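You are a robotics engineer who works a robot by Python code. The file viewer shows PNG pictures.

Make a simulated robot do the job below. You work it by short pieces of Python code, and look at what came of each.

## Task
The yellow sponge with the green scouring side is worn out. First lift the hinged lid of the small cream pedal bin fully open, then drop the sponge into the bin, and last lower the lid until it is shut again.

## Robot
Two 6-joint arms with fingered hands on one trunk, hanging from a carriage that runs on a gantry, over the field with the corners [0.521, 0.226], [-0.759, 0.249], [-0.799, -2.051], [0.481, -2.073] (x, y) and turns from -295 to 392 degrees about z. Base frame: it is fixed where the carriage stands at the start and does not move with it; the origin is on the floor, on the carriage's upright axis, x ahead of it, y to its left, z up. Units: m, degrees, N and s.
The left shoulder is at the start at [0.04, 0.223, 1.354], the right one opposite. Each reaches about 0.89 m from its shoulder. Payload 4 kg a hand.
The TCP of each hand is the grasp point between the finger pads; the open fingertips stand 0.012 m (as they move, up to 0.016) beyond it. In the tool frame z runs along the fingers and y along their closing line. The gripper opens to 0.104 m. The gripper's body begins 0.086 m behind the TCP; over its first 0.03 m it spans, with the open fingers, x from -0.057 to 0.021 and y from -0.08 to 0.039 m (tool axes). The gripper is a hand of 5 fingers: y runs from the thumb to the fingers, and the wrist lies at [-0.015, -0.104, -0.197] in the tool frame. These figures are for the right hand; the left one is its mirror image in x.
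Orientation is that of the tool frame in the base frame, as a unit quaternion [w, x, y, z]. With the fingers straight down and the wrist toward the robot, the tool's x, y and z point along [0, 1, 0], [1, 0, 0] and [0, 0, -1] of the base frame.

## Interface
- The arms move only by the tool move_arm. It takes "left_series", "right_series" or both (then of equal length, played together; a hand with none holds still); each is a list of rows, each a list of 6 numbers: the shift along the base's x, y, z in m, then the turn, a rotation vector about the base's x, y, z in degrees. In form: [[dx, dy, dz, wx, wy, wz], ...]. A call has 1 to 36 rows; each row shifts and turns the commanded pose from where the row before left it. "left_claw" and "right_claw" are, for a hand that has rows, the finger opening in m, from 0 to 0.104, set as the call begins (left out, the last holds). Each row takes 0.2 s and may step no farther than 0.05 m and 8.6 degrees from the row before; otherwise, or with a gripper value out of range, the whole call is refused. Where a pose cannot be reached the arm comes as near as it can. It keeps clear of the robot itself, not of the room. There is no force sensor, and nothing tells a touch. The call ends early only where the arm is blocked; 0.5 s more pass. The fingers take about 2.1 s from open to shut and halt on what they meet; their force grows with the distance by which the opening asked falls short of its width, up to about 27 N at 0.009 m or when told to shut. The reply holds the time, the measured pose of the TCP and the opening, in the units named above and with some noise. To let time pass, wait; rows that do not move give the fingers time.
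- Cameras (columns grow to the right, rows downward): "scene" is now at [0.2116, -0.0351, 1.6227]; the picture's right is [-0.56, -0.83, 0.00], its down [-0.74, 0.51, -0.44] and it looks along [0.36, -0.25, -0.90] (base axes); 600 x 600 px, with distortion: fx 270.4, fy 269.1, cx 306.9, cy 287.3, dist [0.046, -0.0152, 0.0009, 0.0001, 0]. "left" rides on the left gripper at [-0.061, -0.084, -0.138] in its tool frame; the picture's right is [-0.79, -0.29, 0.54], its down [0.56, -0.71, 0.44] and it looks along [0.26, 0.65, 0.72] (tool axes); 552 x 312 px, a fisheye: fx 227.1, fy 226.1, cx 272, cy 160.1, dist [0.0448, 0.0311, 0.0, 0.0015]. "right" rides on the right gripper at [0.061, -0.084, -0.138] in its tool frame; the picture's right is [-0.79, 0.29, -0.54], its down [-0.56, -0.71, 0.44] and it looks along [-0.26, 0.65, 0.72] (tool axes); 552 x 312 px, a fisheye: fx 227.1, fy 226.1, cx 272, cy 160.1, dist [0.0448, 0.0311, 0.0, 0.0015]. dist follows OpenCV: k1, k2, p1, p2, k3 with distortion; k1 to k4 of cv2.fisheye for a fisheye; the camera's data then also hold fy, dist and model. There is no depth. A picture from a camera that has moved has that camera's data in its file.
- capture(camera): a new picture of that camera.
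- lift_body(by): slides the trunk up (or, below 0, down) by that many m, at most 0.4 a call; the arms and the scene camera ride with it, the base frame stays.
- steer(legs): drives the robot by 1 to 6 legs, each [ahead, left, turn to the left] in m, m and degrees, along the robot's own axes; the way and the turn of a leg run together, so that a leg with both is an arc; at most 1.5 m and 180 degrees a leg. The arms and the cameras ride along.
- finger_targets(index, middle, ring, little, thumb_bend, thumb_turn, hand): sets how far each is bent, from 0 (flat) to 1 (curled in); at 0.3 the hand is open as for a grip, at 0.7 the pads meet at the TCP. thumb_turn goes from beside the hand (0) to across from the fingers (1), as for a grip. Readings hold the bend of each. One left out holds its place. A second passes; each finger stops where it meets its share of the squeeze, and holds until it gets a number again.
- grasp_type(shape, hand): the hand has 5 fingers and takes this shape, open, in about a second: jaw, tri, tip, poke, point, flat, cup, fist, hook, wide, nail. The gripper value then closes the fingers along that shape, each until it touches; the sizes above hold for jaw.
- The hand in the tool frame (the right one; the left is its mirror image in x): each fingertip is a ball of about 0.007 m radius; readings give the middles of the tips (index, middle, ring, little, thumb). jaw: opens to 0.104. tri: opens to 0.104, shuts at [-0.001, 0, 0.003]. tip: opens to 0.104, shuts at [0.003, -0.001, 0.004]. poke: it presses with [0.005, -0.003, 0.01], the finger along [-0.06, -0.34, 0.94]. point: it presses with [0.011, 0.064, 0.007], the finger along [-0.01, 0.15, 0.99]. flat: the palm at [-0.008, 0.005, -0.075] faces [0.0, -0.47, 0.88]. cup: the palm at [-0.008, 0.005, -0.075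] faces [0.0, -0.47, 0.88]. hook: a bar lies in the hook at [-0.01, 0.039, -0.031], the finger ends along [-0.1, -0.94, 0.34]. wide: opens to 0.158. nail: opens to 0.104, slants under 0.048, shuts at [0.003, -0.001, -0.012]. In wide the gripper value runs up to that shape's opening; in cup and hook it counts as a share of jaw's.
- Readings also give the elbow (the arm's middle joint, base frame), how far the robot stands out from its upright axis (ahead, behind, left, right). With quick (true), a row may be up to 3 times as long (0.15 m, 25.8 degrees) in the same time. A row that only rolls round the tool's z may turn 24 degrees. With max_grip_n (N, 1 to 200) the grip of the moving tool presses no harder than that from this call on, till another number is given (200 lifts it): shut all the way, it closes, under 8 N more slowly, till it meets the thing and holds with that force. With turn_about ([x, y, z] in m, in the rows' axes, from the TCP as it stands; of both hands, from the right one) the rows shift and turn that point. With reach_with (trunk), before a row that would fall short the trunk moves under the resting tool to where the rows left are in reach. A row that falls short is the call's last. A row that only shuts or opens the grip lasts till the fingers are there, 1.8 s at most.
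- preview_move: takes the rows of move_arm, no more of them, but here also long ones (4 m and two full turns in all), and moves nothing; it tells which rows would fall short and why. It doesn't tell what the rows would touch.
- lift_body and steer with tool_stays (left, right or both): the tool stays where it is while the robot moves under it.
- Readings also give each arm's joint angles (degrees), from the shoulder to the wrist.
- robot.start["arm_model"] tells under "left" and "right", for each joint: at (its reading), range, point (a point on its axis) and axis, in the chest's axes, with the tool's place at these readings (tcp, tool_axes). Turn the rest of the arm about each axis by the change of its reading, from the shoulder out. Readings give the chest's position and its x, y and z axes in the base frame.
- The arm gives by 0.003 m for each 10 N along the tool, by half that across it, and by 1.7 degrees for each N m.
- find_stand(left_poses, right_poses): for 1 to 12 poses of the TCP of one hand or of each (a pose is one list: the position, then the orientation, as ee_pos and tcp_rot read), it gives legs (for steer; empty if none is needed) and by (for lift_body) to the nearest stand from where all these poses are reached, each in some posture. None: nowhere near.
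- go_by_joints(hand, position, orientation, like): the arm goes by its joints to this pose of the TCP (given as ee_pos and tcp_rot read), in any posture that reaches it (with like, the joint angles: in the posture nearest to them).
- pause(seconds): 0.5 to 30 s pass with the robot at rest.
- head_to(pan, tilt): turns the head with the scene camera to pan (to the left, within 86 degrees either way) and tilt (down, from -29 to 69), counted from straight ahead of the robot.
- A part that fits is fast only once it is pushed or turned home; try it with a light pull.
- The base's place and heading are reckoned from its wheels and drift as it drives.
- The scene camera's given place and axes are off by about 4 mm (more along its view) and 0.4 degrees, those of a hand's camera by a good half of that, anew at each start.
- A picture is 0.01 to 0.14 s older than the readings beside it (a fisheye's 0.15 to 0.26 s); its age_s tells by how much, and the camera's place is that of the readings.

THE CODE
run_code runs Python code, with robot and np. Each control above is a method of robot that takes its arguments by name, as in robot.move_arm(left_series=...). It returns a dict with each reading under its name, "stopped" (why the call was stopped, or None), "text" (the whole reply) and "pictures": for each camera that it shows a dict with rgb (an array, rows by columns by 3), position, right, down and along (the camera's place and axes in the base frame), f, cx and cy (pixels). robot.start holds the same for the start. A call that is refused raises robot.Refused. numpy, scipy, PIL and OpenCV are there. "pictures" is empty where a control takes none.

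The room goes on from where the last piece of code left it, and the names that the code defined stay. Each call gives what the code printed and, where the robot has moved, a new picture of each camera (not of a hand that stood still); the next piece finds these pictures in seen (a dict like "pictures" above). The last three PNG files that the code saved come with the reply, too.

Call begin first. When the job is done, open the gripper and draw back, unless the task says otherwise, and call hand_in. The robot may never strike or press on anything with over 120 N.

Request:
begin()

```text
The code runs in /workdir/runs/start0.
clock: 0.0
left_ee_pos: [0.6098, 0.1288, 1.2883]
left_tcp_rot: [0.001, 0.707, 0.707, -0.001]
left_finger_gap: 0.1036
left_shape: jaw
left_bend: [0.3, 0.3, 0.3, 0.3, 0.3, 0.98]
left_fingertips: [[-0.0115, 0.0583, 0.0033], [0.01, 0.0587, 0.004], [0.031, 0.0597, -0.0007], [0.0552, 0.0557, -0.0181], [0.0004, -0.0584, 0.0021]]
left_joint angles: [61.4, -22.5, 0.0, 90.3, -22.5, -114.6, -0.1]
left_elbow: [0.3326, 0.0936, 1.2283]
right_ee_pos: [0.535, -0.3187, 1.1963]
right_tcp_rot: [0.0, 0.707, 0.707, 0.0]
right_finger_gap: 0.1036
right_shape: jaw
right_bend: [0.3, 0.3, 0.3, 0.3, 0.3, 0.98]
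right_fingertips: [[0.0105, 0.0578, 0.0027], [-0.0099, 0.0587, 0.0046], [-0.0311, 0.0587, -0.0003], [-0.0545, 0.0545, -0.0181], [-0.0001, -0.0593, 0.0025]]
right_joint angles: [-27.1, 143.1, 0.0, 124.1, 50.6, -19.8, 97.1]
right_elbow: [0.1913, -0.4319, 1.5853]
trunk travel left (down, up): [-0.687, 0.113]
robot x, y, heading: [0.0, -0.003, -0.1]
stands out: [0.685, 0.094, 0.295, 0.506]
chest position: [-0.0004, 0.0004, 1.3545]
chest axes: [[1.0, 0.0, 0.0], [0.0, 1.0, 0.0], [0.0, 0.0, 1.0]]
head pan, tilt: [-34.2, 64.0]
at 0 s; pictures: scene, right, left
```

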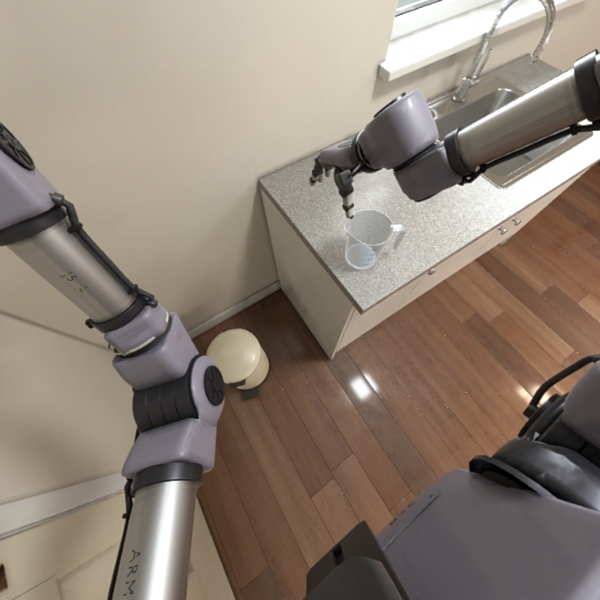

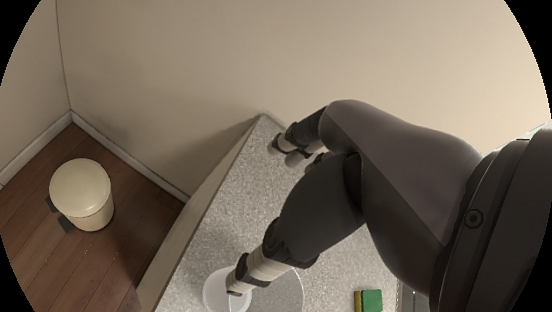

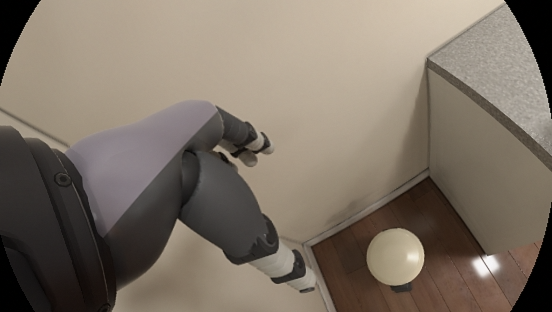

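```python
import json
s=robot.start
for k,v in s.items():
    if k=='pictures':
        for c,p in v.items():
            print(c,{kk:(vv if kk!='rgb' else vv.shape) for kk,vv in p.items()})
    elif k!='text': print(k,v)
from PIL import Image
for c,p in s['pictures'].items():
    im=Image.fromarray(p['rgb']); im=im.resize((im.width*2,im.height*2),Image.LANCZOS); im.save(f'{c}0.png')
```

```text
stopped None
clock 0.0
left_ee_pos [0.6098, 0.1288, 1.2883]
left_tcp_rot [0.001, 0.707, 0.707, -0.001]
left_finger_gap 0.1036
left_shape jaw
left_bend [0.3, 0.3, 0.3, 0.3, 0.3, 0.98]
left_fingertips [[-0.0115, 0.0583, 0.0033], [0.01, 0.0587, 0.004], [0.031, 0.0597, -0.0007], [0.0552, 0.0557, -0.0181], [0.0004, -0.0584, 0.0021]]
left_joint angles [61.4, -22.5, 0.0, 90.3, -22.5, -114.6, -0.1]
left_elbow [0.3326, 0.0936, 1.2283]
right_ee_pos [0.535, -0.3187, 1.1963]
right_tcp_rot [0.0, 0.707, 0.707, 0.0]
right_finger_gap 0.1036
right_shape jaw
right_bend [0.3, 0.3, 0.3, 0.3, 0.3, 0.98]
right_fingertips [[0.0105, 0.0578, 0.0027], [-0.0099, 0.0587, 0.0046], [-0.0311, 0.0587, -0.0003], [-0.0545, 0.0545, -0.0181], [-0.0001, -0.0593, 0.0025]]
right_joint angles [-27.1, 143.1, 0.0, 124.1, 50.6, -19.8, 97.1]
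right_elbow [0.1913, -0.4319, 1.5853]
trunk travel left (down, up) [-0.687, 0.113]
robot x, y, heading [0.0, -0.003, -0.1]
stands out [0.685, 0.094, 0.295, 0.506]
chest position [-0.0004, 0.0004, 1.3545]
chest axes [[1.0, 0.0, 0.0], [0.0, 1.0, 0.0], [0.0, 0.0, 1.0]]
head pan, tilt [-34.2, 64.0]
scene {'position': array([ 0.2116, -0.0351,  1.6227]), 'right': array([-0.5623, -0.8269,  0.    ]), 'down': array([-0.7432,  0.5054, -0.4385]), 'along': array([ 0.3626, -0.2466, -0.8988]), 'f': 270.4, 'cx': 306.9, 'cy': 287.3, 'fy': 269.1, 'dist': array([ 0.046 , -0.0152,  0.0009,  0.0001,  0.    ]), 'model': 'radial', 'age_s': 0.02, 'rgb': (600, 600, 3)}
right {'position': array([ 0.4525, -0.2583,  1.3323]), 'right': array([ 0.2889, -0.788 ,  0.5436]), 'down': array([-0.7047, -0.5594, -0.4363]), 'along': array([ 0.6479, -0.257 , -0.717 ]), 'f': 227.1, 'cx': 272.0, 'cy': 160.1, 'fy': 226.1, 'dist': array([0.0448, 0.0311, 0.    , 0.0015]), 'model': 'fisheye', 'age_s': 0.208, 'rgb': (312, 552, 3)}
left {'position': array([0.5265, 0.0678, 1.4282]), 'right': array([-0.2893, -0.7885, -0.5428]), 'down': array([-0.7068,  0.5583, -0.4343]), 'along': array([ 0.6455,  0.2579, -0.7189]), 'f': 227.1, 'cx': 272.0, 'cy': 160.1, 'fy': 226.1, 'dist': array([0.0448, 0.0311, 0.    , 0.0015]), 'model': 'fisheye', 'age_s': 0.23, 'rgb': (312, 552, 3)}
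arm_model {'left': {'at': [61.36, -22.46, 0.0, 90.26, -22.5, -114.59, -0.11], 'range': [[-66.0, 170.0], [-23.0, 147.0], [0.0, 0.0], [2.0, 144.0], [-164.0, 164.0], [-115.0, 115.0], [-172.0, 172.0]], 'point': [[0.04, 0.1523, 0.0], [0.04, 0.223, 0.0], [0.1237, 0.1835, -0.0457], [0.3336, 0.0915, -0.1259], [0.4052, 0.0801, -0.0522], [0.5051, 0.1431, 0.1325], [0.5382, 0.1431, 0.0886]], 'axis': [[0.0, -1.0, 0.0], [0.4793, 0.0, 0.8776], [0.0, 0.0, 0.0], [-0.3353, -0.9241, 0.1831], [-0.4756, -0.0017, -0.8796], [0.0015, -1.0, 0.0012], [-0.6019, 0.0, 0.7986]], 'slides': [False, False, False, False, False, False, False], 'tcp': [0.6095, 0.1281, -0.0648], 'tool_axes': [[0.0001, 1.0, 0.0], [1.0, -0.0001, 0.0001], [0.0001, 0.0, -1.0]]}, 'right': {'at': [-27.14, 143.11, 0.0, 124.05, 50.62, -19.79, 97.07], 'range': [[-66.0, 170.0], [-23.0, 147.0], [0.0, 0.0], [2.0, 144.0], [-164.0, 164.0], [-115.0, 115.0], [-172.0, 172.0]], 'point': [[0.04, -0.1524, 0.0], [0.04, -0.223, 0.0], [0.0777, -0.285, 0.0735], [0.1925, -0.4295, 0.2312], [0.2694, -0.4114, 0.1645], [0.4309, -0.3331, 0.0388], [0.464, -0.3331, -0.0051]], 'axis': [[0.0, -1.0, 0.0], [-0.8899, 0.0, 0.4561], [0.0, 0.0, 0.0], [0.2738, 0.7998, 0.5342], [0.533, 0.3361, -0.7765], [0.7925, 0.1232, 0.5973], [0.6019, 0.0001, -0.7986]], 'slides': [False, False, False, False, False, False, False], 'tcp': [0.5354, -0.3181, -0.1584], 'tool_axes': [[-0.0001, 1.0, 0.0001], [1.0, 0.0001, 0.0001], [0.0001, 0.0001, -1.0]]}}
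at 0 s; pictures: scene0.png, right0.png, left0.png
```

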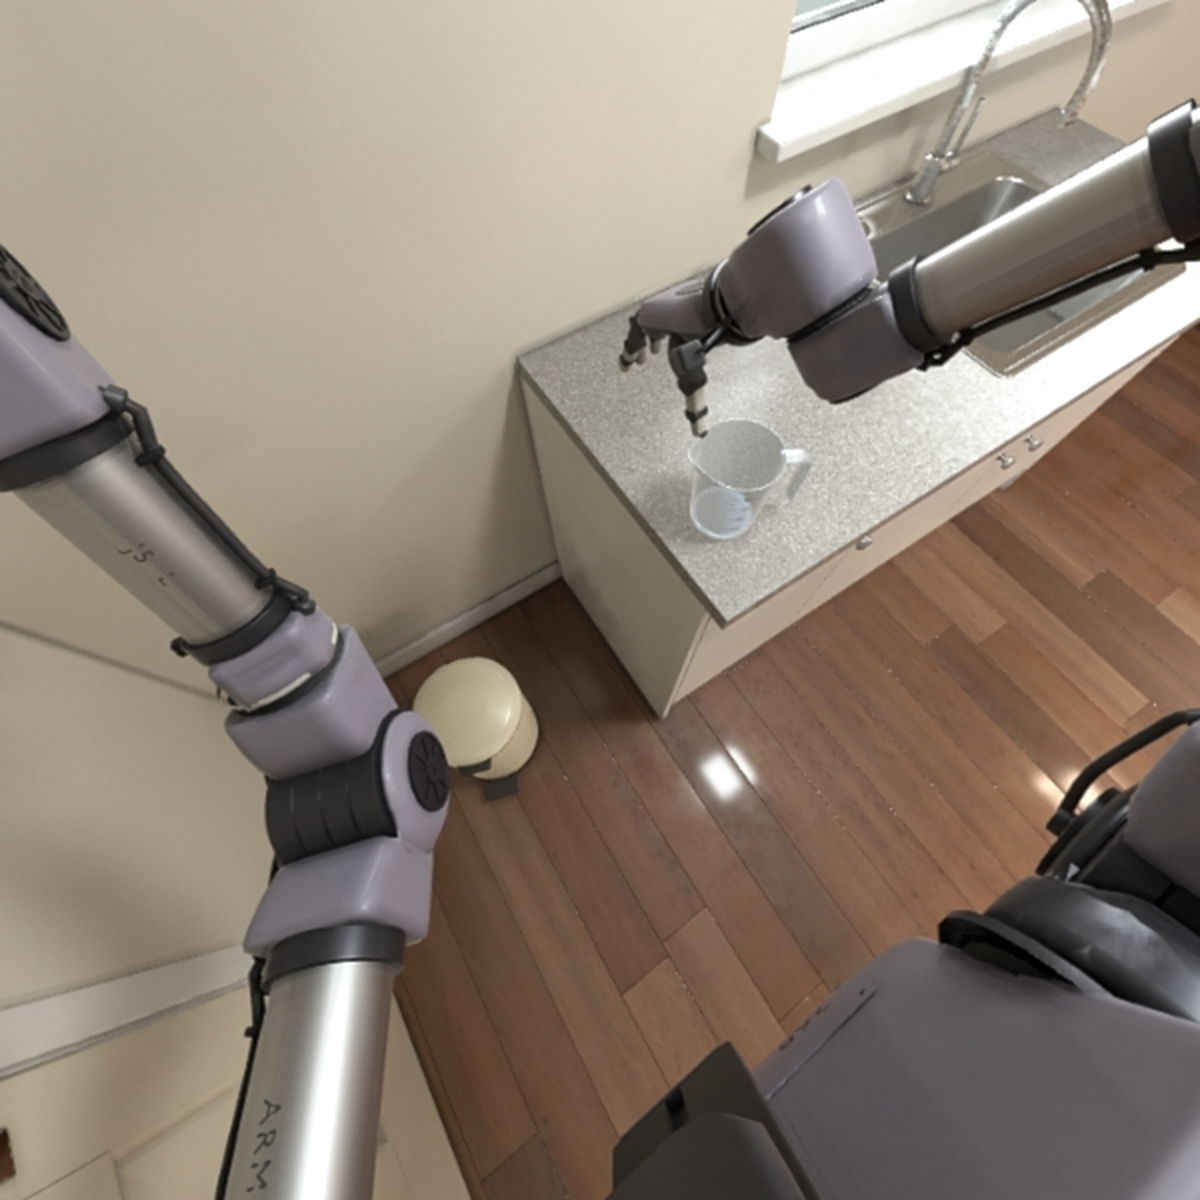

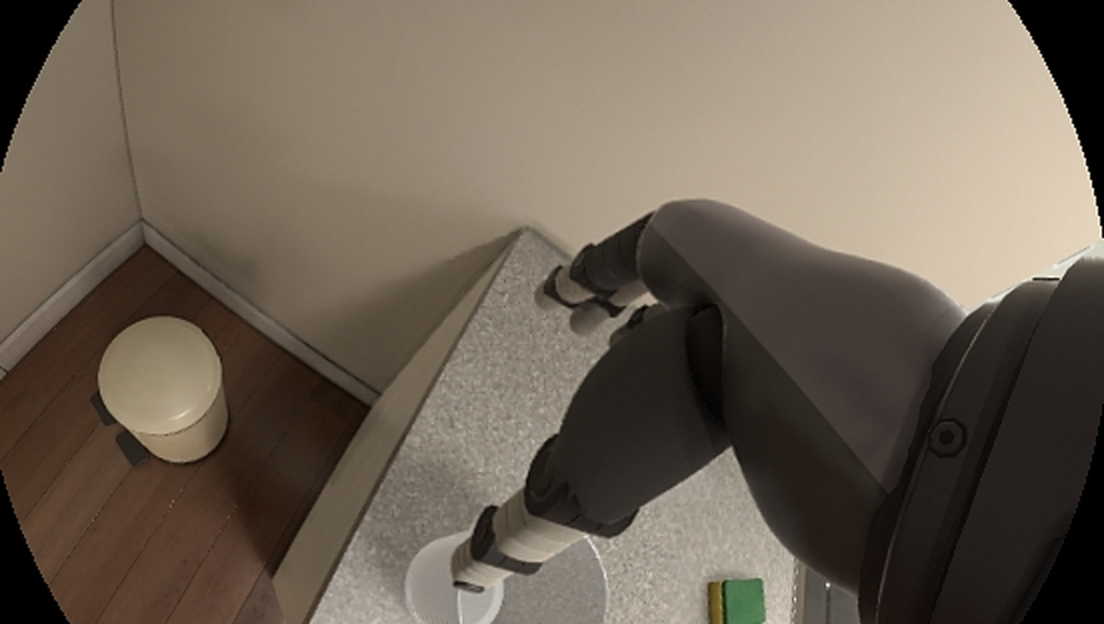

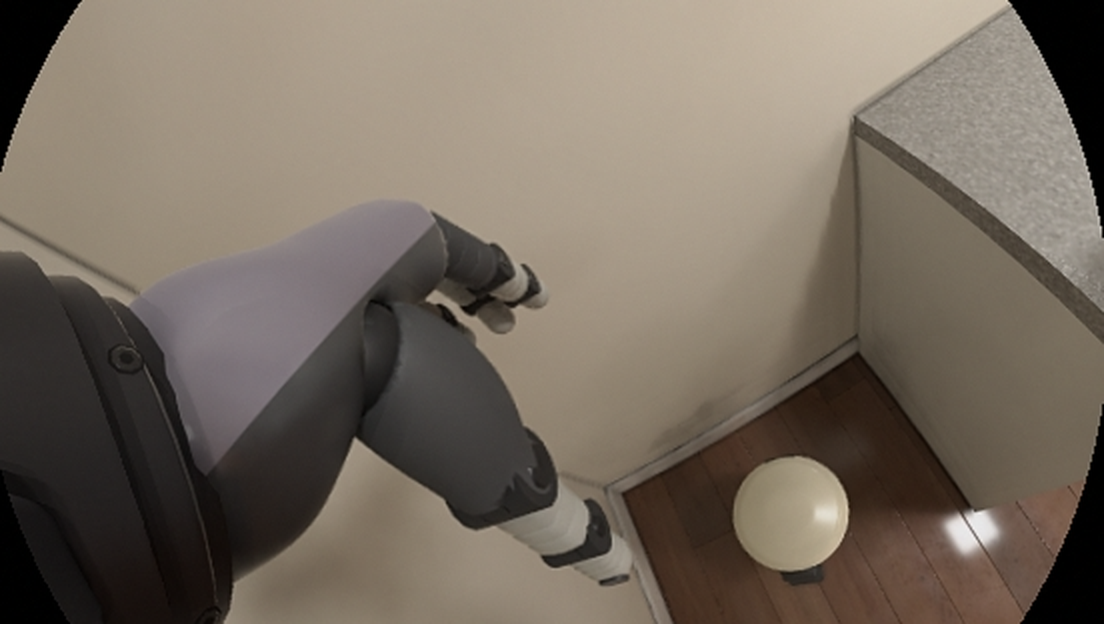

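```python
import cv2
from scipy.spatial.transform import Rotation as Rot
def Kmat(p): return np.array([[p['f'],0,p['cx']],[0,p['fy'],p['cy']],[0,0,1.]])
def Rcam(p):
    R=np.array([p['right'],p['down'],p['along']]).T
    U,_,V=np.linalg.svd(R); return U@V
def ray(p,u,v):
    pts=np.array([[[u,v]]],float)
    if p['model']=='fisheye':
        x=(u-p['cx'])/p['f']; y=(v-p['cy'])/p['fy']; td=np.hypot(x,y); k=p['dist']; t=td
        for _ in range(30):
            t=t-(t*(1+k[0]*t**2+k[1]*t**4+k[2]*t**6+k[3]*t**8)-td)/(1+3*k[0]*t**2+5*k[1]*t**4+7*k[2]*t**6+9*k[3]*t**8)
        d=np.array([x/td*np.sin(t),y/td*np.sin(t),np.cos(t)]) if td>1e-9 else np.array([0,0,1.])
    else:
        xy=cv2.undistortPointsIter(pts,Kmat(p),np.array(p['dist']),None,None,(3,100,1e-9))[0,0]
        d=np.array([xy[0],xy[1],1.]); d/=np.linalg.norm(d)
    return np.array(p['position']),Rcam(p)@d
def proj(p,P):
    P=np.atleast_2d(np.array(P,float)); c=(P-np.array(p['position']))@Rcam(p)
    if p['model']=='fisheye':
        r=np.hypot(c[:,0],c[:,1]); t=np.arctan2(r,c[:,2]); k=p['dist']
        td=t*(1+k[0]*t**2+k[1]*t**4+k[2]*t**6+k[3]*t**8)
        return np.c_[p['cx']+p['f']*td*c[:,0]/np.maximum(r,1e-9),p['cy']+p['fy']*td*c[:,1]/np.maximum(r,1e-9)]
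    return cv2.projectPoints(c,np.zeros(3),np.zeros(3),Kmat(p),np.array(p['dist']))[0][:,0]
def onz(p,u,v,z):
    o,d=ray(p,u,v); return o+d*(z-o[2])/d[2]
def tri(*obs):
    A=np.zeros((3,3));b=np.zeros(3);rs=[]
    for p,u,v in obs:
        o,d=ray(p,u,v); M=np.eye(3)-np.outer(d,d); A+=M;b+=M@o; rs.append((o,M))
    X=np.linalg.solve(A,b); return X,[round(float(np.linalg.norm(M@(X-o))),4) for o,M in rs]
def crop(p,u0,v0,u1,v1,sc,name,marks=None):
    from PIL import ImageDraw
    im=Image.fromarray(p['rgb']).crop((u0,v0,u1,v1)).resize(((u1-u0)*sc,(v1-v0)*sc),Image.BICUBIC)
    d=ImageDraw.Draw(im)
    st=10 if (u1-u0)<=160 else (20 if (u1-u0)<=320 else 50)
    for u in range((u0//st+1)*st,u1,st):
        x=(u-u0+.5)*sc; d.line([x,0,x,6],fill=(255,0,0)); d.text((x-8,7),str(u),fill=(255,0,0))
    for v in range((v0//st+1)*st,v1,st):
        y=(v-v0+.5)*sc; d.line([0,y,6,y],fill=(255,0,0)); d.text((8,y-5),str(v),fill=(255,0,0))
    if marks is not None:
        for u,v in proj(p,marks):
            x=(u-u0+.5)*sc;y=(v-v0+.5)*sc; d.ellipse([x-1.5,y-1.5,x+1.5,y+1.5],fill=(0,255,255))
    im.save(name)
np.set_printoptions(precision=4,suppress=True)
P0=s['pictures']; S,Rr,L=P0['scene'],P0['right'],P0['left']
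print('counter back corner',tri((S,259.5,179),(Rr,263.5,113.5),(L,427.5,58.5)))
print('floor corner',onz(Rr,72.5,122,0),onz(L,311,246,0))
print('cab floor front',onz(S,331.5,358,0),onz(L,488,255,0))
print('cab floor back',onz(S,281,288,0),onz(L,429,176,0),onz(Rr,185,203,0))
print('lid ctr',tri((S,234,355),(Rr,80,187),(L,395.5,256.5)))
print('counter front',onz(S,362,312,.9))
crop(S,190,310,290,410,8,'a.png');crop(Rr,30,145,130,245,8,'b.png');crop(L,350,210,450,310,8,'c.png')
```

```text
counter back corner (array([ 0.9702, -0.3342,  0.9026]), [0.0059, 0.0036, 0.0025])
floor corner [0.9657 0.5503 0.    ] [0.9745 0.5561 0.    ]
cab floor front [ 0.3992 -0.3382  0.    ] [ 0.3935 -0.3242  0.    ]
cab floor back [ 0.959  -0.3346  0.    ] [ 0.9557 -0.3249  0.    ] [ 0.96  -0.324  0.   ]
lid ctr (array([0.6247, 0.0967, 0.3514]), [0.0041, 0.001, 0.0032])
counter front [ 0.3504 -0.3187  0.9   ]
at 0 s; pictures: a.png, b.png, c.png
```

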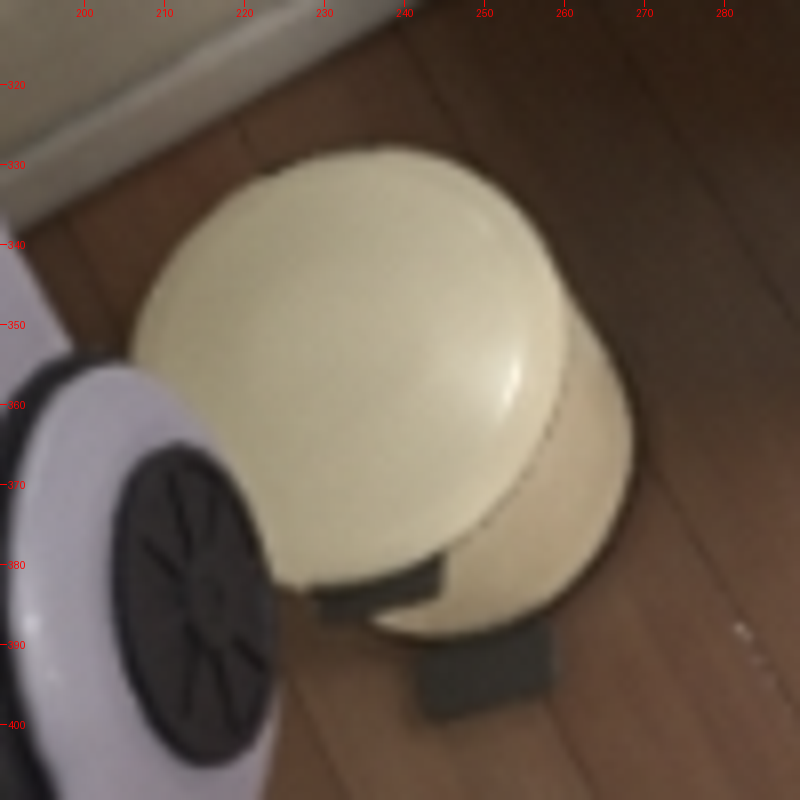

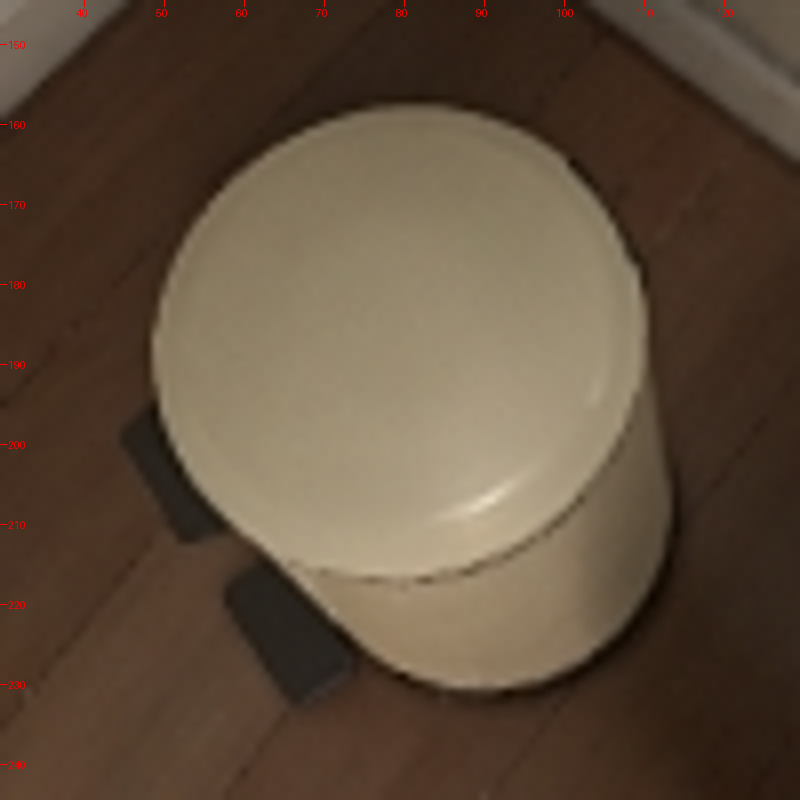

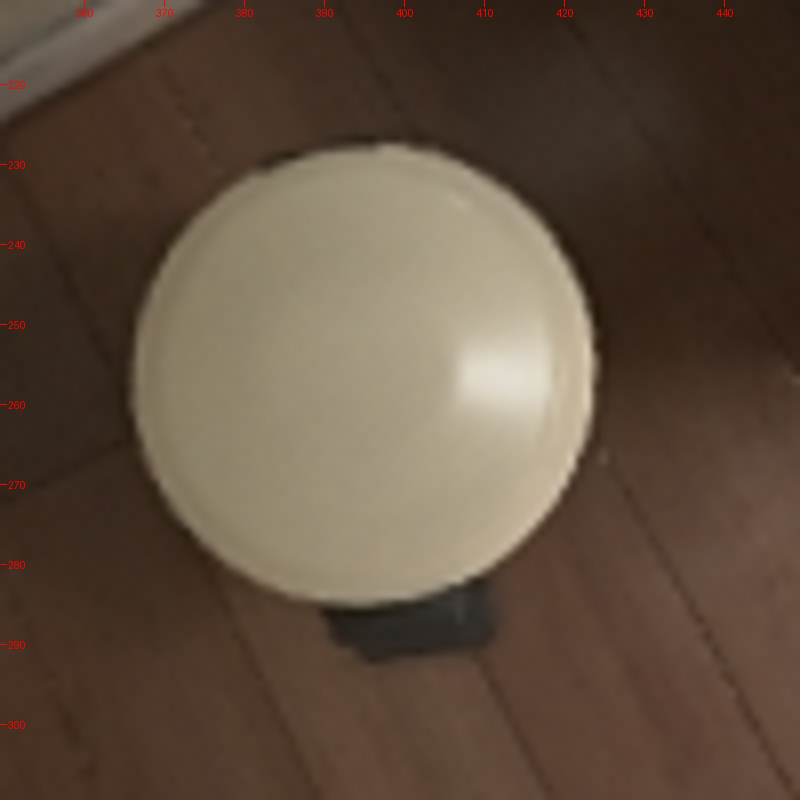

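```python
print('tab L',tri((S,229,387.5),(Rr,44.5,199),(L,391,290)))
print('tab R',tri((S,245,384),(Rr,53,212.5),(L,411,288)))
print('ped L',tri((S,243,399.5),(Rr,57.5,219)))
print('ped R',tri((S,259,395),(Rr,67,232.5)))
print('sponge',onz(Rr,372,300,.93), onz(Rr,362,290,.93),onz(Rr,381,289,.93))
r=robot.head_to(pan=50,tilt=50); p1=r['pictures']['scene']; Image.fromarray(p1['rgb']).save('a.png')
r=robot.head_to(pan=-80,tilt=50); p2=r['pictures']['scene']; Image.fromarray(p2['rgb']).save('b.png')
r=robot.head_to(pan=0,tilt=60)
print(r['text'])
```

```text
tab L (array([0.5065, 0.179 , 0.3537]), [0.0052, 0.0043, 0.005])
tab R (array([0.4786, 0.1068, 0.3784]), [0.0015, 0.0025, 0.0018])
ped L (array([0.4799, 0.1872, 0.0702]), [0.0017, 0.0017])
ped R (array([0.4534, 0.1087, 0.0656]), [0.0, 0.0])
sponge [ 0.6022 -0.836   0.93  ] [ 0.6181 -0.784   0.93  ] [ 0.6454 -0.8773  0.93  ]
Traceback (most recent call last):
  File "code3", line 7, in <module>
    r=robot.head_to(pan=50,tilt=50); p1=r['pictures']['scene']; Image.fromarray(p1['rgb']).save('a.png')
                                        ~~~~~~~~~~~~~^^^^^^^^^
KeyError: 'scene'
at 2 s; pictures: scene
```

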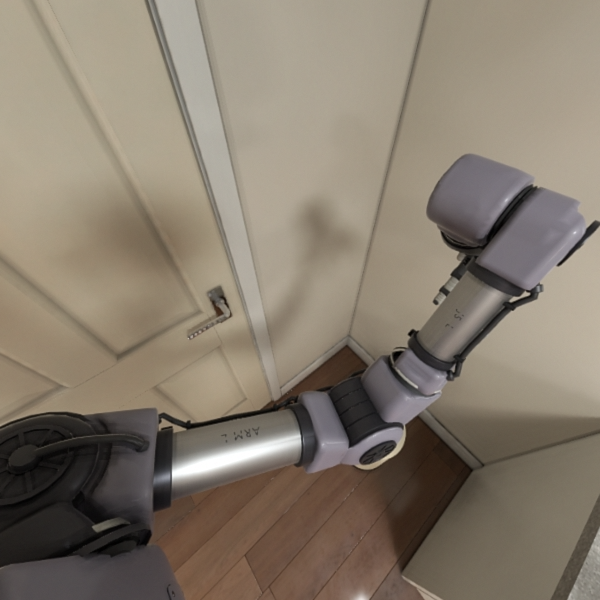

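```python
p1=seen['scene']
def cap(c):
    r=robot.capture(camera=c); return r['pictures'][c]
r=robot.head_to(pan=-80,tilt=45); p2=cap('scene'); Image.fromarray(p2['rgb']).save('b.png')
r=robot.head_to(pan=0,tilt=60)
print(r['text'])
print(onz(p1,281,400,0),onz(p1,348,345,0))
```

```text
clock: 6.4
left_ee_pos: [0.6098, 0.1287, 1.2883]
left_tcp_rot: [0.001, 0.707, 0.707, -0.001]
left_finger_gap: 0.1036
left_shape: jaw
left_bend: [0.3, 0.3, 0.3, 0.3, 0.3, 0.98]
left_fingertips: [[-0.0115, 0.0583, 0.0033], [0.01, 0.0587, 0.004], [0.031, 0.0597, -0.0007], [0.0552, 0.0557, -0.0181], [0.0004, -0.0584, 0.0021]]
left_joint angles: [61.4, -22.5, 0.0, 90.3, -22.5, -114.6, -0.1]
left_elbow: [0.3326, 0.0936, 1.2283]
right_ee_pos: [0.535, -0.3188, 1.1963]
right_tcp_rot: [0.0, 0.707, 0.707, 0.0]
right_finger_gap: 0.1036
right_shape: jaw
right_bend: [0.3, 0.3, 0.3, 0.3, 0.3, 0.98]
right_fingertips: [[0.0105, 0.0578, 0.0027], [-0.0099, 0.0587, 0.0046], [-0.0311, 0.0587, -0.0003], [-0.0545, 0.0545, -0.0181], [-0.0001, -0.0593, 0.0025]]
right_joint angles: [-27.1, 143.1, 0.0, 124.1, 50.6, -19.8, 97.1]
right_elbow: [0.1913, -0.4319, 1.5853]
trunk travel left (down, up): [-0.687, 0.113]
robot x, y, heading: [0.0, -0.003, -0.1]
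stands out: [0.685, 0.094, 0.295, 0.506]
chest position: [-0.0004, 0.0004, 1.3545]
chest axes: [[1.0, 0.0, 0.0], [0.0, 1.0, 0.0], [0.0, 0.0, 1.0]]
head pan, tilt: [0.0, 60.0]
[0.4257 0.5515 0.    ] [0.9795 0.5491 0.    ]
at 6 s; pictures: scene, b.png
```

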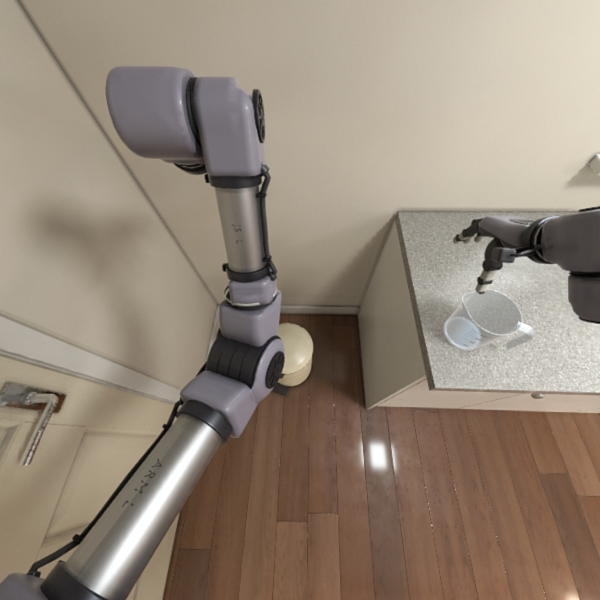

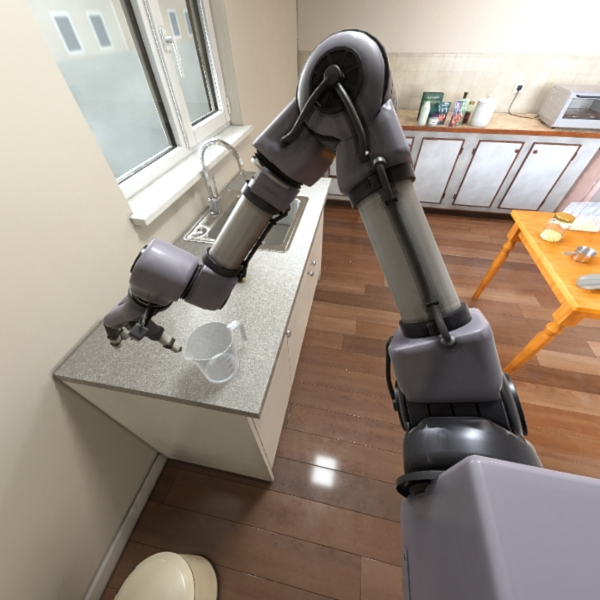

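```python
from scipy.optimize import least_squares
AM=robot.start['arm_model']; IDX=[0,1,3,4,5,6]
def fk(h,q):
    m=AM[h]; R=np.eye(3); t=np.zeros(3); pts=[]
    for i in range(7):
        p=np.array(m['point'][i]); a=np.array(m['axis'][i])
        pts.append(R@p+t)
        if np.linalg.norm(a)<.5: continue
        Ri=Rot.from_rotvec(a/np.linalg.norm(a)*np.radians(q[i]-m['at'][i])).as_matrix()
        t=t+R@(p-Ri@p); R=R@Ri
    return R@np.array(m['tcp'])+t, R@np.array(m['tool_axes']).T, np.array(pts)
def q2R(q): return Rot.from_quat([q[1],q[2],q[3],q[0]]).as_matrix()
def R2q(R):
    x,y,z,w=Rot.from_matrix(R).as_quat(); return [float(w),float(x),float(y),float(z)]
def Rz(a): return Rot.from_euler('z',a,degrees=True).as_matrix()
def Ry(a): return Rot.from_euler('y',a,degrees=True).as_matrix()
def Rx(a): return Rot.from_euler('x',a,degrees=True).as_matrix()
RD=np.array([[0,1,0],[1,0,0],[0,0,-1.]]).T
def ik1(h,p,R,q0):
    rg=np.array(AM[h]['range'])[IDX]
    def f(x):
        q=np.zeros(7);q[IDX]=x; pp,RR,_=fk(h,q)
        return np.r_[pp-p,0.2*Rot.from_matrix(RR@R.T).as_rotvec()]
    r=least_squares(f,np.clip(np.array(q0,float)[IDX],rg[:,0]+.01,rg[:,1]-.01),bounds=(rg[:,0],rg[:,1]),max_nfev=60,x_scale=50,xtol=1e-6,ftol=1e-6)
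    q=np.zeros(7);q[IDX]=r.x; return q,np.linalg.norm(r.fun)
def tochest(p,R,ch,hd): return Rz(-hd)@(np.array(p)-np.array(ch)),Rz(-hd)@R
def ikall(h,p,R,ch,hd=0,n=14):
    p,R=tochest(p,R,ch,hd); rg=np.array(AM[h]['range']); rs=np.random.RandomState(0); out=[]
    for i in range(n):
        q,e=ik1(h,p,R,rs.uniform(rg[:,0],rg[:,1]))
        if e<.002 and not any(np.abs(q-o).max()<3 for o in out): out.append(q)
    return out
def margin(h,q):
    rg=np.array(AM[h]['range'])[IDX]; x=q[IDX]; return float(np.minimum(x-rg[:,0],rg[:,1]-x).min())
import time;t=time.time()
for h in('left','right'):
    for q in ikall(h,r[h+'_ee_pos'],q2R(r[h+'_tcp_rot']),r['chest position']): print(h,q.round(0),fk(h,q)[2][3])
print(time.time()-t)
p3=seen['scene']
print('jug bottom',onz(p3,461,333,.9),onz(S,361,256,.9))
print('jug rim',tri((p3,493,313),(S,369,227),(p2,210,342)))
print('jug handle',tri((p3,529,329),(S,402,228),(p2,238,323)))
print('door handle',tri((p3,27,462),(p1,189,337)))
```

```text
left [  61.  -22.    0.   90.  -22. -114.    0.] [ 0.3335  0.0922 -0.1268]
right [ -29.  147.    0.  104.  -62.   15. -149.] [ 0.2045 -0.412   0.2379]
right [-27. 143.   0. 124.  51. -20.  97.] [ 0.1919 -0.4303  0.2308]
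right [  40.   38.    0.  107. -141.  107. -169.] [ 0.2398 -0.433  -0.188 ]
2.1753828525543213
jug bottom [ 0.5002 -0.43    0.9   ] [ 0.4985 -0.436   0.9   ]
jug rim (array([ 0.5023, -0.4394,  1.0326]), [0.0014, 0.0037, 0.0025])
jug handle (array([ 0.4828, -0.5624,  0.965 ]), [0.0049, 0.0026, 0.0038])
door handle (array([0.2031, 0.5927, 0.9288]), [0.0007, 0.0007])
at 6 s; pictures: none, as the robot has not moved
```

```python
print('faucet base',tri((S,459,98),(p2,215,212)),'spout',tri((S,534,60),(p2,243,178)))
r=robot.steer(legs=[[-0.03,-0.4,0]]); print(r['text'])
r=robot.head_to(pan=-30,tilt=60)
```

```text
faucet base (array([ 0.8865, -1.2877,  0.9075]), [0.0005, 0.0005]) spout (array([ 0.642 , -1.1576,  1.1654]), [0.0037, 0.0037])
clock: 9.0
left_ee_pos: [0.5804, -0.2657, 1.2885]
left_tcp_rot: [0.0, 0.705, 0.709, 0.0]
left_finger_gap: 0.1036
left_shape: jaw
left_bend: [0.3, 0.3, 0.3, 0.3, 0.3, 0.98]
left_fingertips: [[-0.0115, 0.0583, 0.0033], [0.01, 0.0587, 0.004], [0.031, 0.0597, -0.0007], [0.0552, 0.0557, -0.0181], [0.0004, -0.0584, 0.0021]]
left_joint angles: [61.4, -22.5, 0.0, 90.2, -22.5, -114.6, -0.1]
left_elbow: [0.3044, -0.3055, 1.2274]
right_ee_pos: [0.5072, -0.7134, 1.1946]
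right_tcp_rot: [0.0, 0.705, 0.709, 0.0]
right_finger_gap: 0.1036
right_shape: jaw
right_bend: [0.3, 0.3, 0.3, 0.3, 0.3, 0.98]
right_fingertips: [[0.0105, 0.0578, 0.0027], [-0.0099, 0.0587, 0.0046], [-0.0311, 0.0587, -0.0003], [-0.0545, 0.0545, -0.0181], [-0.0001, -0.0593, 0.0025]]
right_joint angles: [-27.1, 143.1, 0.0, 124.1, 50.6, -19.8, 97.1]
right_elbow: [0.1639, -0.826, 1.5837]
trunk travel left (down, up): [-0.687, 0.113]
robot x, y, heading: [-0.0261, -0.3933, 0.6]
stands out: [0.685, 0.094, 0.296, 0.506]
chest position: [-0.0294, -0.3971, 1.3534]
chest axes: [[1.0, 0.0049, 0.0], [-0.0049, 1.0, 0.0002], [0.0, -0.0002, 1.0]]
head pan, tilt: [0.1, 60.0]
at 10 s; pictures: scene, right, left
```

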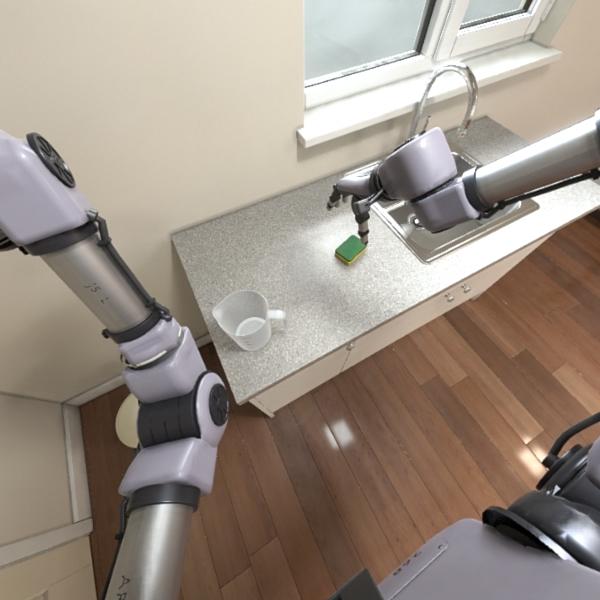

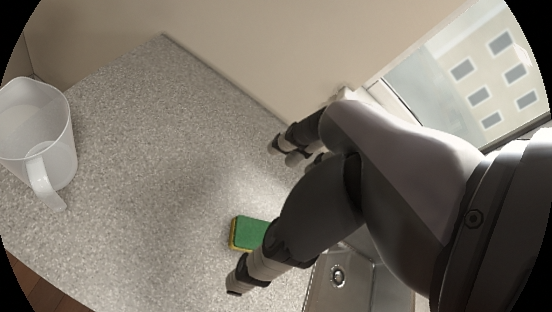

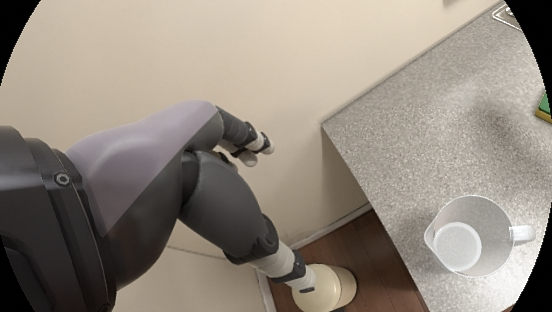

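```python
A=dict(seen)
crop(A['scene'],325,225,380,275,14,'a.png');crop(A['right'],215,200,290,265,11,'b.png');crop(Rr,340,275,400,312,12,'c.png')
```

```text
at 10 s; pictures: a.png, b.png, c.png
```

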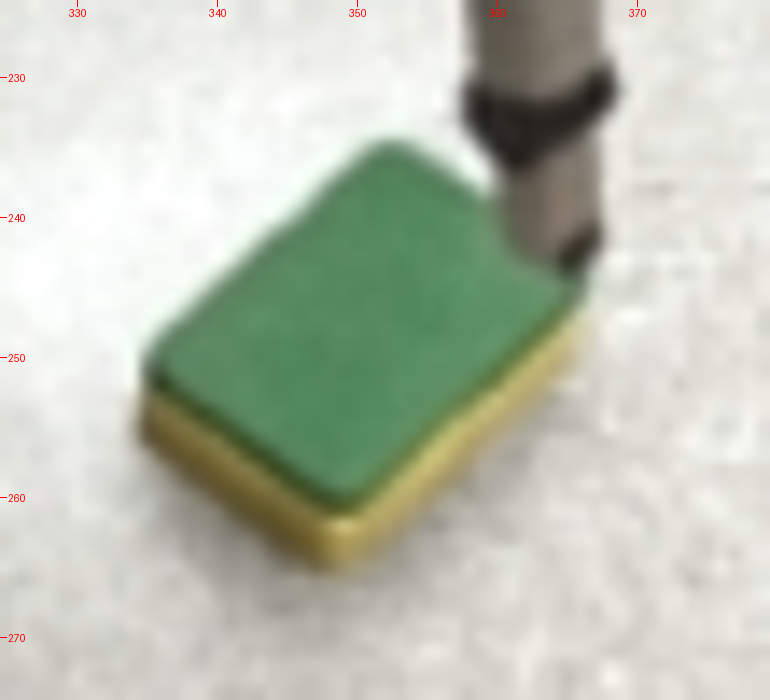

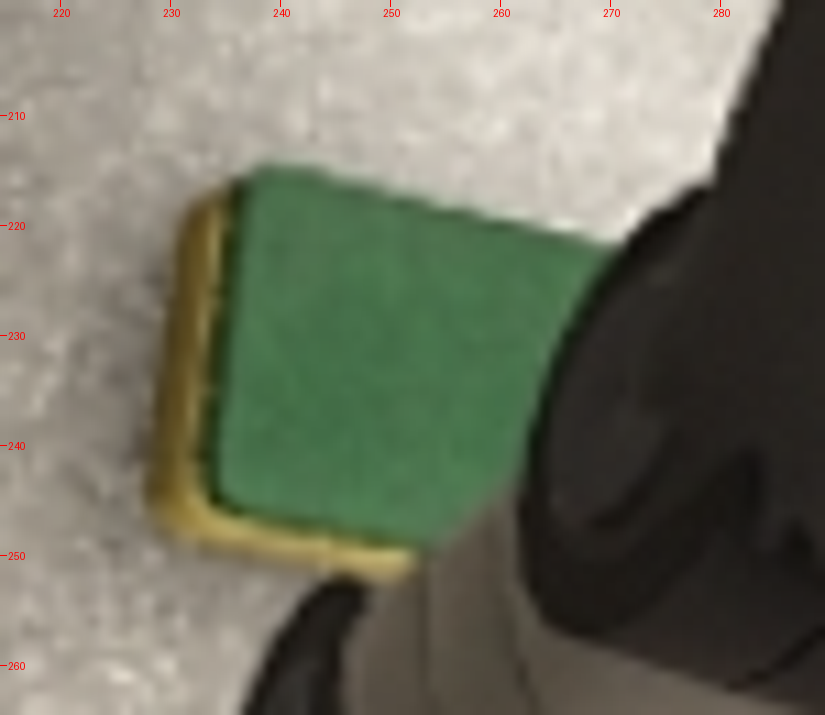

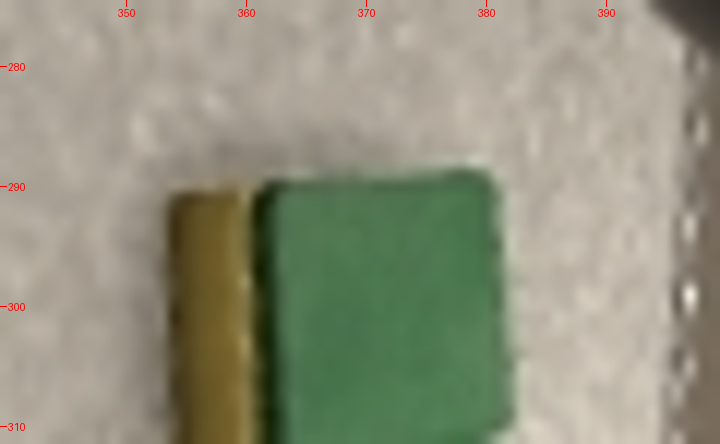

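```python
print(tri((A['scene'],334.5,250),(A['right'],237,213.8)),tri((A['scene'],334.5,250),(A['right'],237,213.8),(Rr,362.5,289.5)))
print(tri((A['scene'],349,260.5),(A['right'],234,245)))
print(tri((A['scene'],352,233.5),(Rr,380.5,288.3)))
print('bottom',tri((A['scene'],348,266),(A['right'],227.5,248.5)))
for z in (.925,.935):
    c=np.array([onz(A['scene'],*u,z) for u in [(334.5,250),(349,260.5),(367.5,244),(352,233.5)]]); print(c,c.mean(0))
print(onz(A['right'],237,213.8,.93),onz(A['right'],270,222,.93),onz(A['right'],234,245,.93),onz(A['right'],253,249.5,.93))
```

```text
(array([ 0.5997, -0.7624,  0.9598]), [0.0014, 0.0014]) (array([ 0.6118, -0.7699,  0.941 ]), [0.0031, 0.003, 0.0034])
(array([ 0.5474, -0.7831,  0.9518]), [0.0005, 0.0005])
(array([ 0.6425, -0.8623,  0.9373]), [0.0008, 0.0008])
bottom (array([ 0.5433, -0.7814,  0.9285]), [0.0003, 0.0003])
[[ 0.6197 -0.7803  0.925 ]
 [ 0.5613 -0.7975  0.925 ]
 [ 0.5866 -0.888   0.925 ]
 [ 0.6496 -0.8695  0.925 ]] [ 0.6043 -0.8338  0.925 ]
[[ 0.6136 -0.7754  0.935 ]
 [ 0.556  -0.7923  0.935 ]
 [ 0.581  -0.8814  0.935 ]
 [ 0.643  -0.8633  0.935 ]] [ 0.5984 -0.8281  0.935 ]
[ 0.6152 -0.7704  0.93  ] [ 0.6381 -0.845   0.93  ] [ 0.5549 -0.7902  0.93  ] [ 0.5651 -0.8302  0.93  ]
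at 10 s; pictures: none, as the robot has not moved
```

```python
ST={'r':r}
def upd(r):
    ST['r']=r; return r
def pose(h):
    r=ST['r']; return np.array(r[h+'_ee_pos']),q2R(r[h+'_tcp_rot'])
def rows_between(p0,R0,p1,R1,step=.03,ang=6):
    dp=np.array(p1)-p0; rv=np.degrees(Rot.from_matrix(R1@R0.T).as_rotvec())
    n=max(1,int(np.ceil(max(np.linalg.norm(dp)/step,np.linalg.norm(rv)/ang))))
    return [list(map(float,np.r_[dp/n,rv/n]))]*n
def show(r,hs=('left','right')):
    print('t',r['clock'],'stopped',r['stopped'],'chest',r['chest position'],r['robot x, y, heading'])
    for h in hs: print(' ',h,r[h+'_ee_pos'],r[h+'_tcp_rot'],'gap',r[h+'_finger_gap'],'q',r[h+'_joint angles'],'elb',r[h+'_elbow'])
def goto(h,p,R=None,step=.03,ang=6,claw=None,prev=False,**kw):
    p0,R0=pose(h); R=R0 if R is None else R
    rows=rows_between(p0,R0,p,R,step,ang)
    if prev:
        rr=robot.preview_move(**{h+'_series':rows}); print(rr['text']); return rr
    for i in range(0,len(rows),36):
        a={h+'_series':rows[i:i+36]}
        if claw is not None: a[h+'_claw']=claw
        rr=upd(robot.move_arm(**a,**kw))
        if rr['stopped']: break
    show(rr,(h,)); return rr
RS=Rz(17)@RD
goto('right',[.60,-.828,.92],RS,prev=True)
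for q in ikall('right',[.6,-.828,.92],RS,r['chest position']): print(q.round(0))
r=goto('right',[.58,-.86,1.08],RS)
```

```text
right hand would fall short: row 5, 6, 7, 8, 9, 10, 11 (row 5: the arm can't take that pose from this posture; short by 0.014 m and 1.0 degrees; another posture of the arm reaches the last pose; with reach_with the robot looks for a place from which the rows are in reach)
right fingertips at the last pose, as now bent (base frame): [[0.652, -0.799, 0.916], [0.659, -0.819, 0.915], [0.665, -0.839, 0.919], [0.668, -0.863, 0.937], [0.543, -0.844, 0.917]]
[  34.   32.    0.   49. -129.   59.  135.]
[ 33.  23.   0.  67.  36. -68. -28.]
t 12.1 stopped None chest [-0.0297, -0.3989, 1.352] [-0.0262, -0.3938, 0.6]
  right [0.5644, -0.8257, 1.1054] [0.001, 0.625, 0.781, 0.001] gap 0.1039 q [-45.6, 138.3, 0.0, 100.7, 82.1, 0.5, 46.8] elb [0.2168, -0.851, 1.5093]
at 12 s; pictures: scene, right
```

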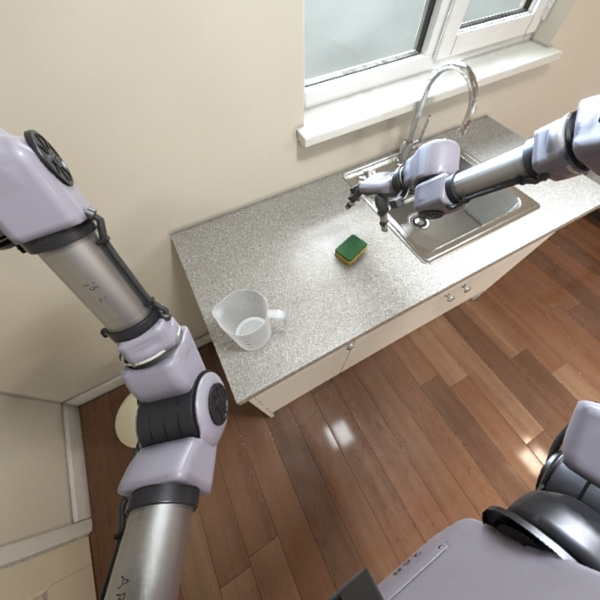

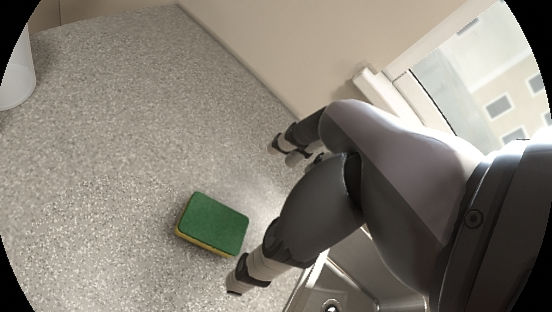

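```python
B=dict(seen)
crop(B['right'],165,180,260,265,10,'b.png');crop(B['scene'],325,225,380,275,14,'a.png')
print('table',onz(p2,585,310,.75),onz(p2,512,211,.75))
def pathik(h,poses,q0,ch,hd=0,verbose=True):
    q=np.array(q0,float); out=[]
    for p,R in poses:
        pc,Rc=tochest(p,R,ch,hd); q,e=ik1(h,pc,Rc,q); out.append((q,e))
        if verbose:
            pts=fk(h,q)[2]@Rz(hd).T+ch
            print(np.round(p,3),q.round(0),'err %.4f'%e,'m %.0f'%margin(h,q),'elb',pts[3].round(2),'wr',pts[5].round(2))
    return out
ch=np.array([0.,-.45,1.354])
for q in ikall('right',[.6,-.828,1.15],RS,ch):
    print('posture',q.round(0)); pathik('right',[([.6,-.828,z],RS) for z in (1.15,1.05,.95,.92)],q,ch)
ch=np.array([0.,.03,.8])
for yaw,pit in((20,0),(45,20),(60,40)):
    print(yaw,pit,[q.round(0) for q in ikall('right',[.6,.09,.45],Rz(yaw)@Ry(-pit)@RD,ch)])
```

```text
table [-0.8451 -1.0387  0.75  ] [-0.8323 -1.8763  0.75  ]
posture [  42.   38.    0.   81. -132.   91.  161.]
[ 0.6   -0.828  1.15 ] [  42.   38.    0.   81. -132.   91.  161.] err 0.0000 m 11 elb [ 0.24 -0.89  1.18] wr [ 0.5  -0.87  1.35]
[ 0.6   -0.828  1.05 ] [  32.   37.    0.   78. -132.   79.  157.] err 0.0000 m 15 elb [ 0.21 -0.88  1.14] wr [ 0.5  -0.87  1.25]
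[ 0.6   -0.828  0.95 ] [  26.   33.    0.   70. -133.   66.  150.] err 0.0000 m 22 elb [ 0.2  -0.86  1.11] wr [ 0.5  -0.87  1.15]
[ 0.6   -0.828  0.92 ] [  25.   31.    0.   66. -133.   62.  147.] err 0.0000 m 25 elb [ 0.19 -0.85  1.1 ] wr [ 0.5  -0.87  1.12]
posture [-44. 138.   0.  92.   3.  13. 122.]
[ 0.6   -0.828  1.15 ] [-44. 138.   0.  92.   3.  13. 122.] err 0.0000 m 9 elb [ 0.24 -0.9   1.52] wr [ 0.5  -0.87  1.35]
[ 0.6   -0.828  1.05 ] [-56. 147.   0.  97.  89.  11.  44.] err 0.0137 m 0 elb [ 0.3  -0.86  1.49] wr [ 0.51 -0.89  1.25]
[ 0.6   -0.828  0.95 ] [-66. 147.   0.  95. 105.  20.  26.] err 0.0460 m 0 elb [ 0.32 -0.86  1.44] wr [ 0.49 -0.91  1.17]
[ 0.6   -0.828  0.92 ] [-66. 147.   0.  97. 113.  20.  18.] err 0.0678 m 0 elb [ 0.32 -0.86  1.44] wr [ 0.47 -0.91  1.17]
posture [  41.   25.    0.   98.   36. -102.   -8.]
[ 0.6   -0.828  1.15 ] [  41.   25.    0.   98.   36. -102.   -8.] err 0.0000 m 13 elb [ 0.27 -0.82  1.14] wr [ 0.5  -0.87  1.35]
[ 0.6   -0.828  1.05 ] [ 31.  23.   0.  95.  33. -89. -12.] err 0.0000 m 26 elb [ 0.23 -0.81  1.1 ] wr [ 0.5  -0.87  1.25]
[ 0.6   -0.828  0.95 ] [ 25.  20.   0.  86.  31. -76. -18.] err 0.0000 m 39 elb [ 0.2  -0.79  1.07] wr [ 0.5  -0.87  1.15]
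[ 0.6   -0.828  0.92 ] [ 24.  19.   0.  82.  31. -72. -20.] err 0.0000 m 42 elb [ 0.2  -0.79  1.07] wr [ 0.5  -0.87  1.12]
20 0 []
45 20 [array([  24.,  -15.,    0.,   82., -155.,   63.,  133.])]
60 40 [array([  23.,   -9.,    0.,   67., -114.,   58.,   99.]), array([ 22., -18.,   0.,  88.,  47., -67., -61.])]
at 12 s; pictures: b.png, a.png
```

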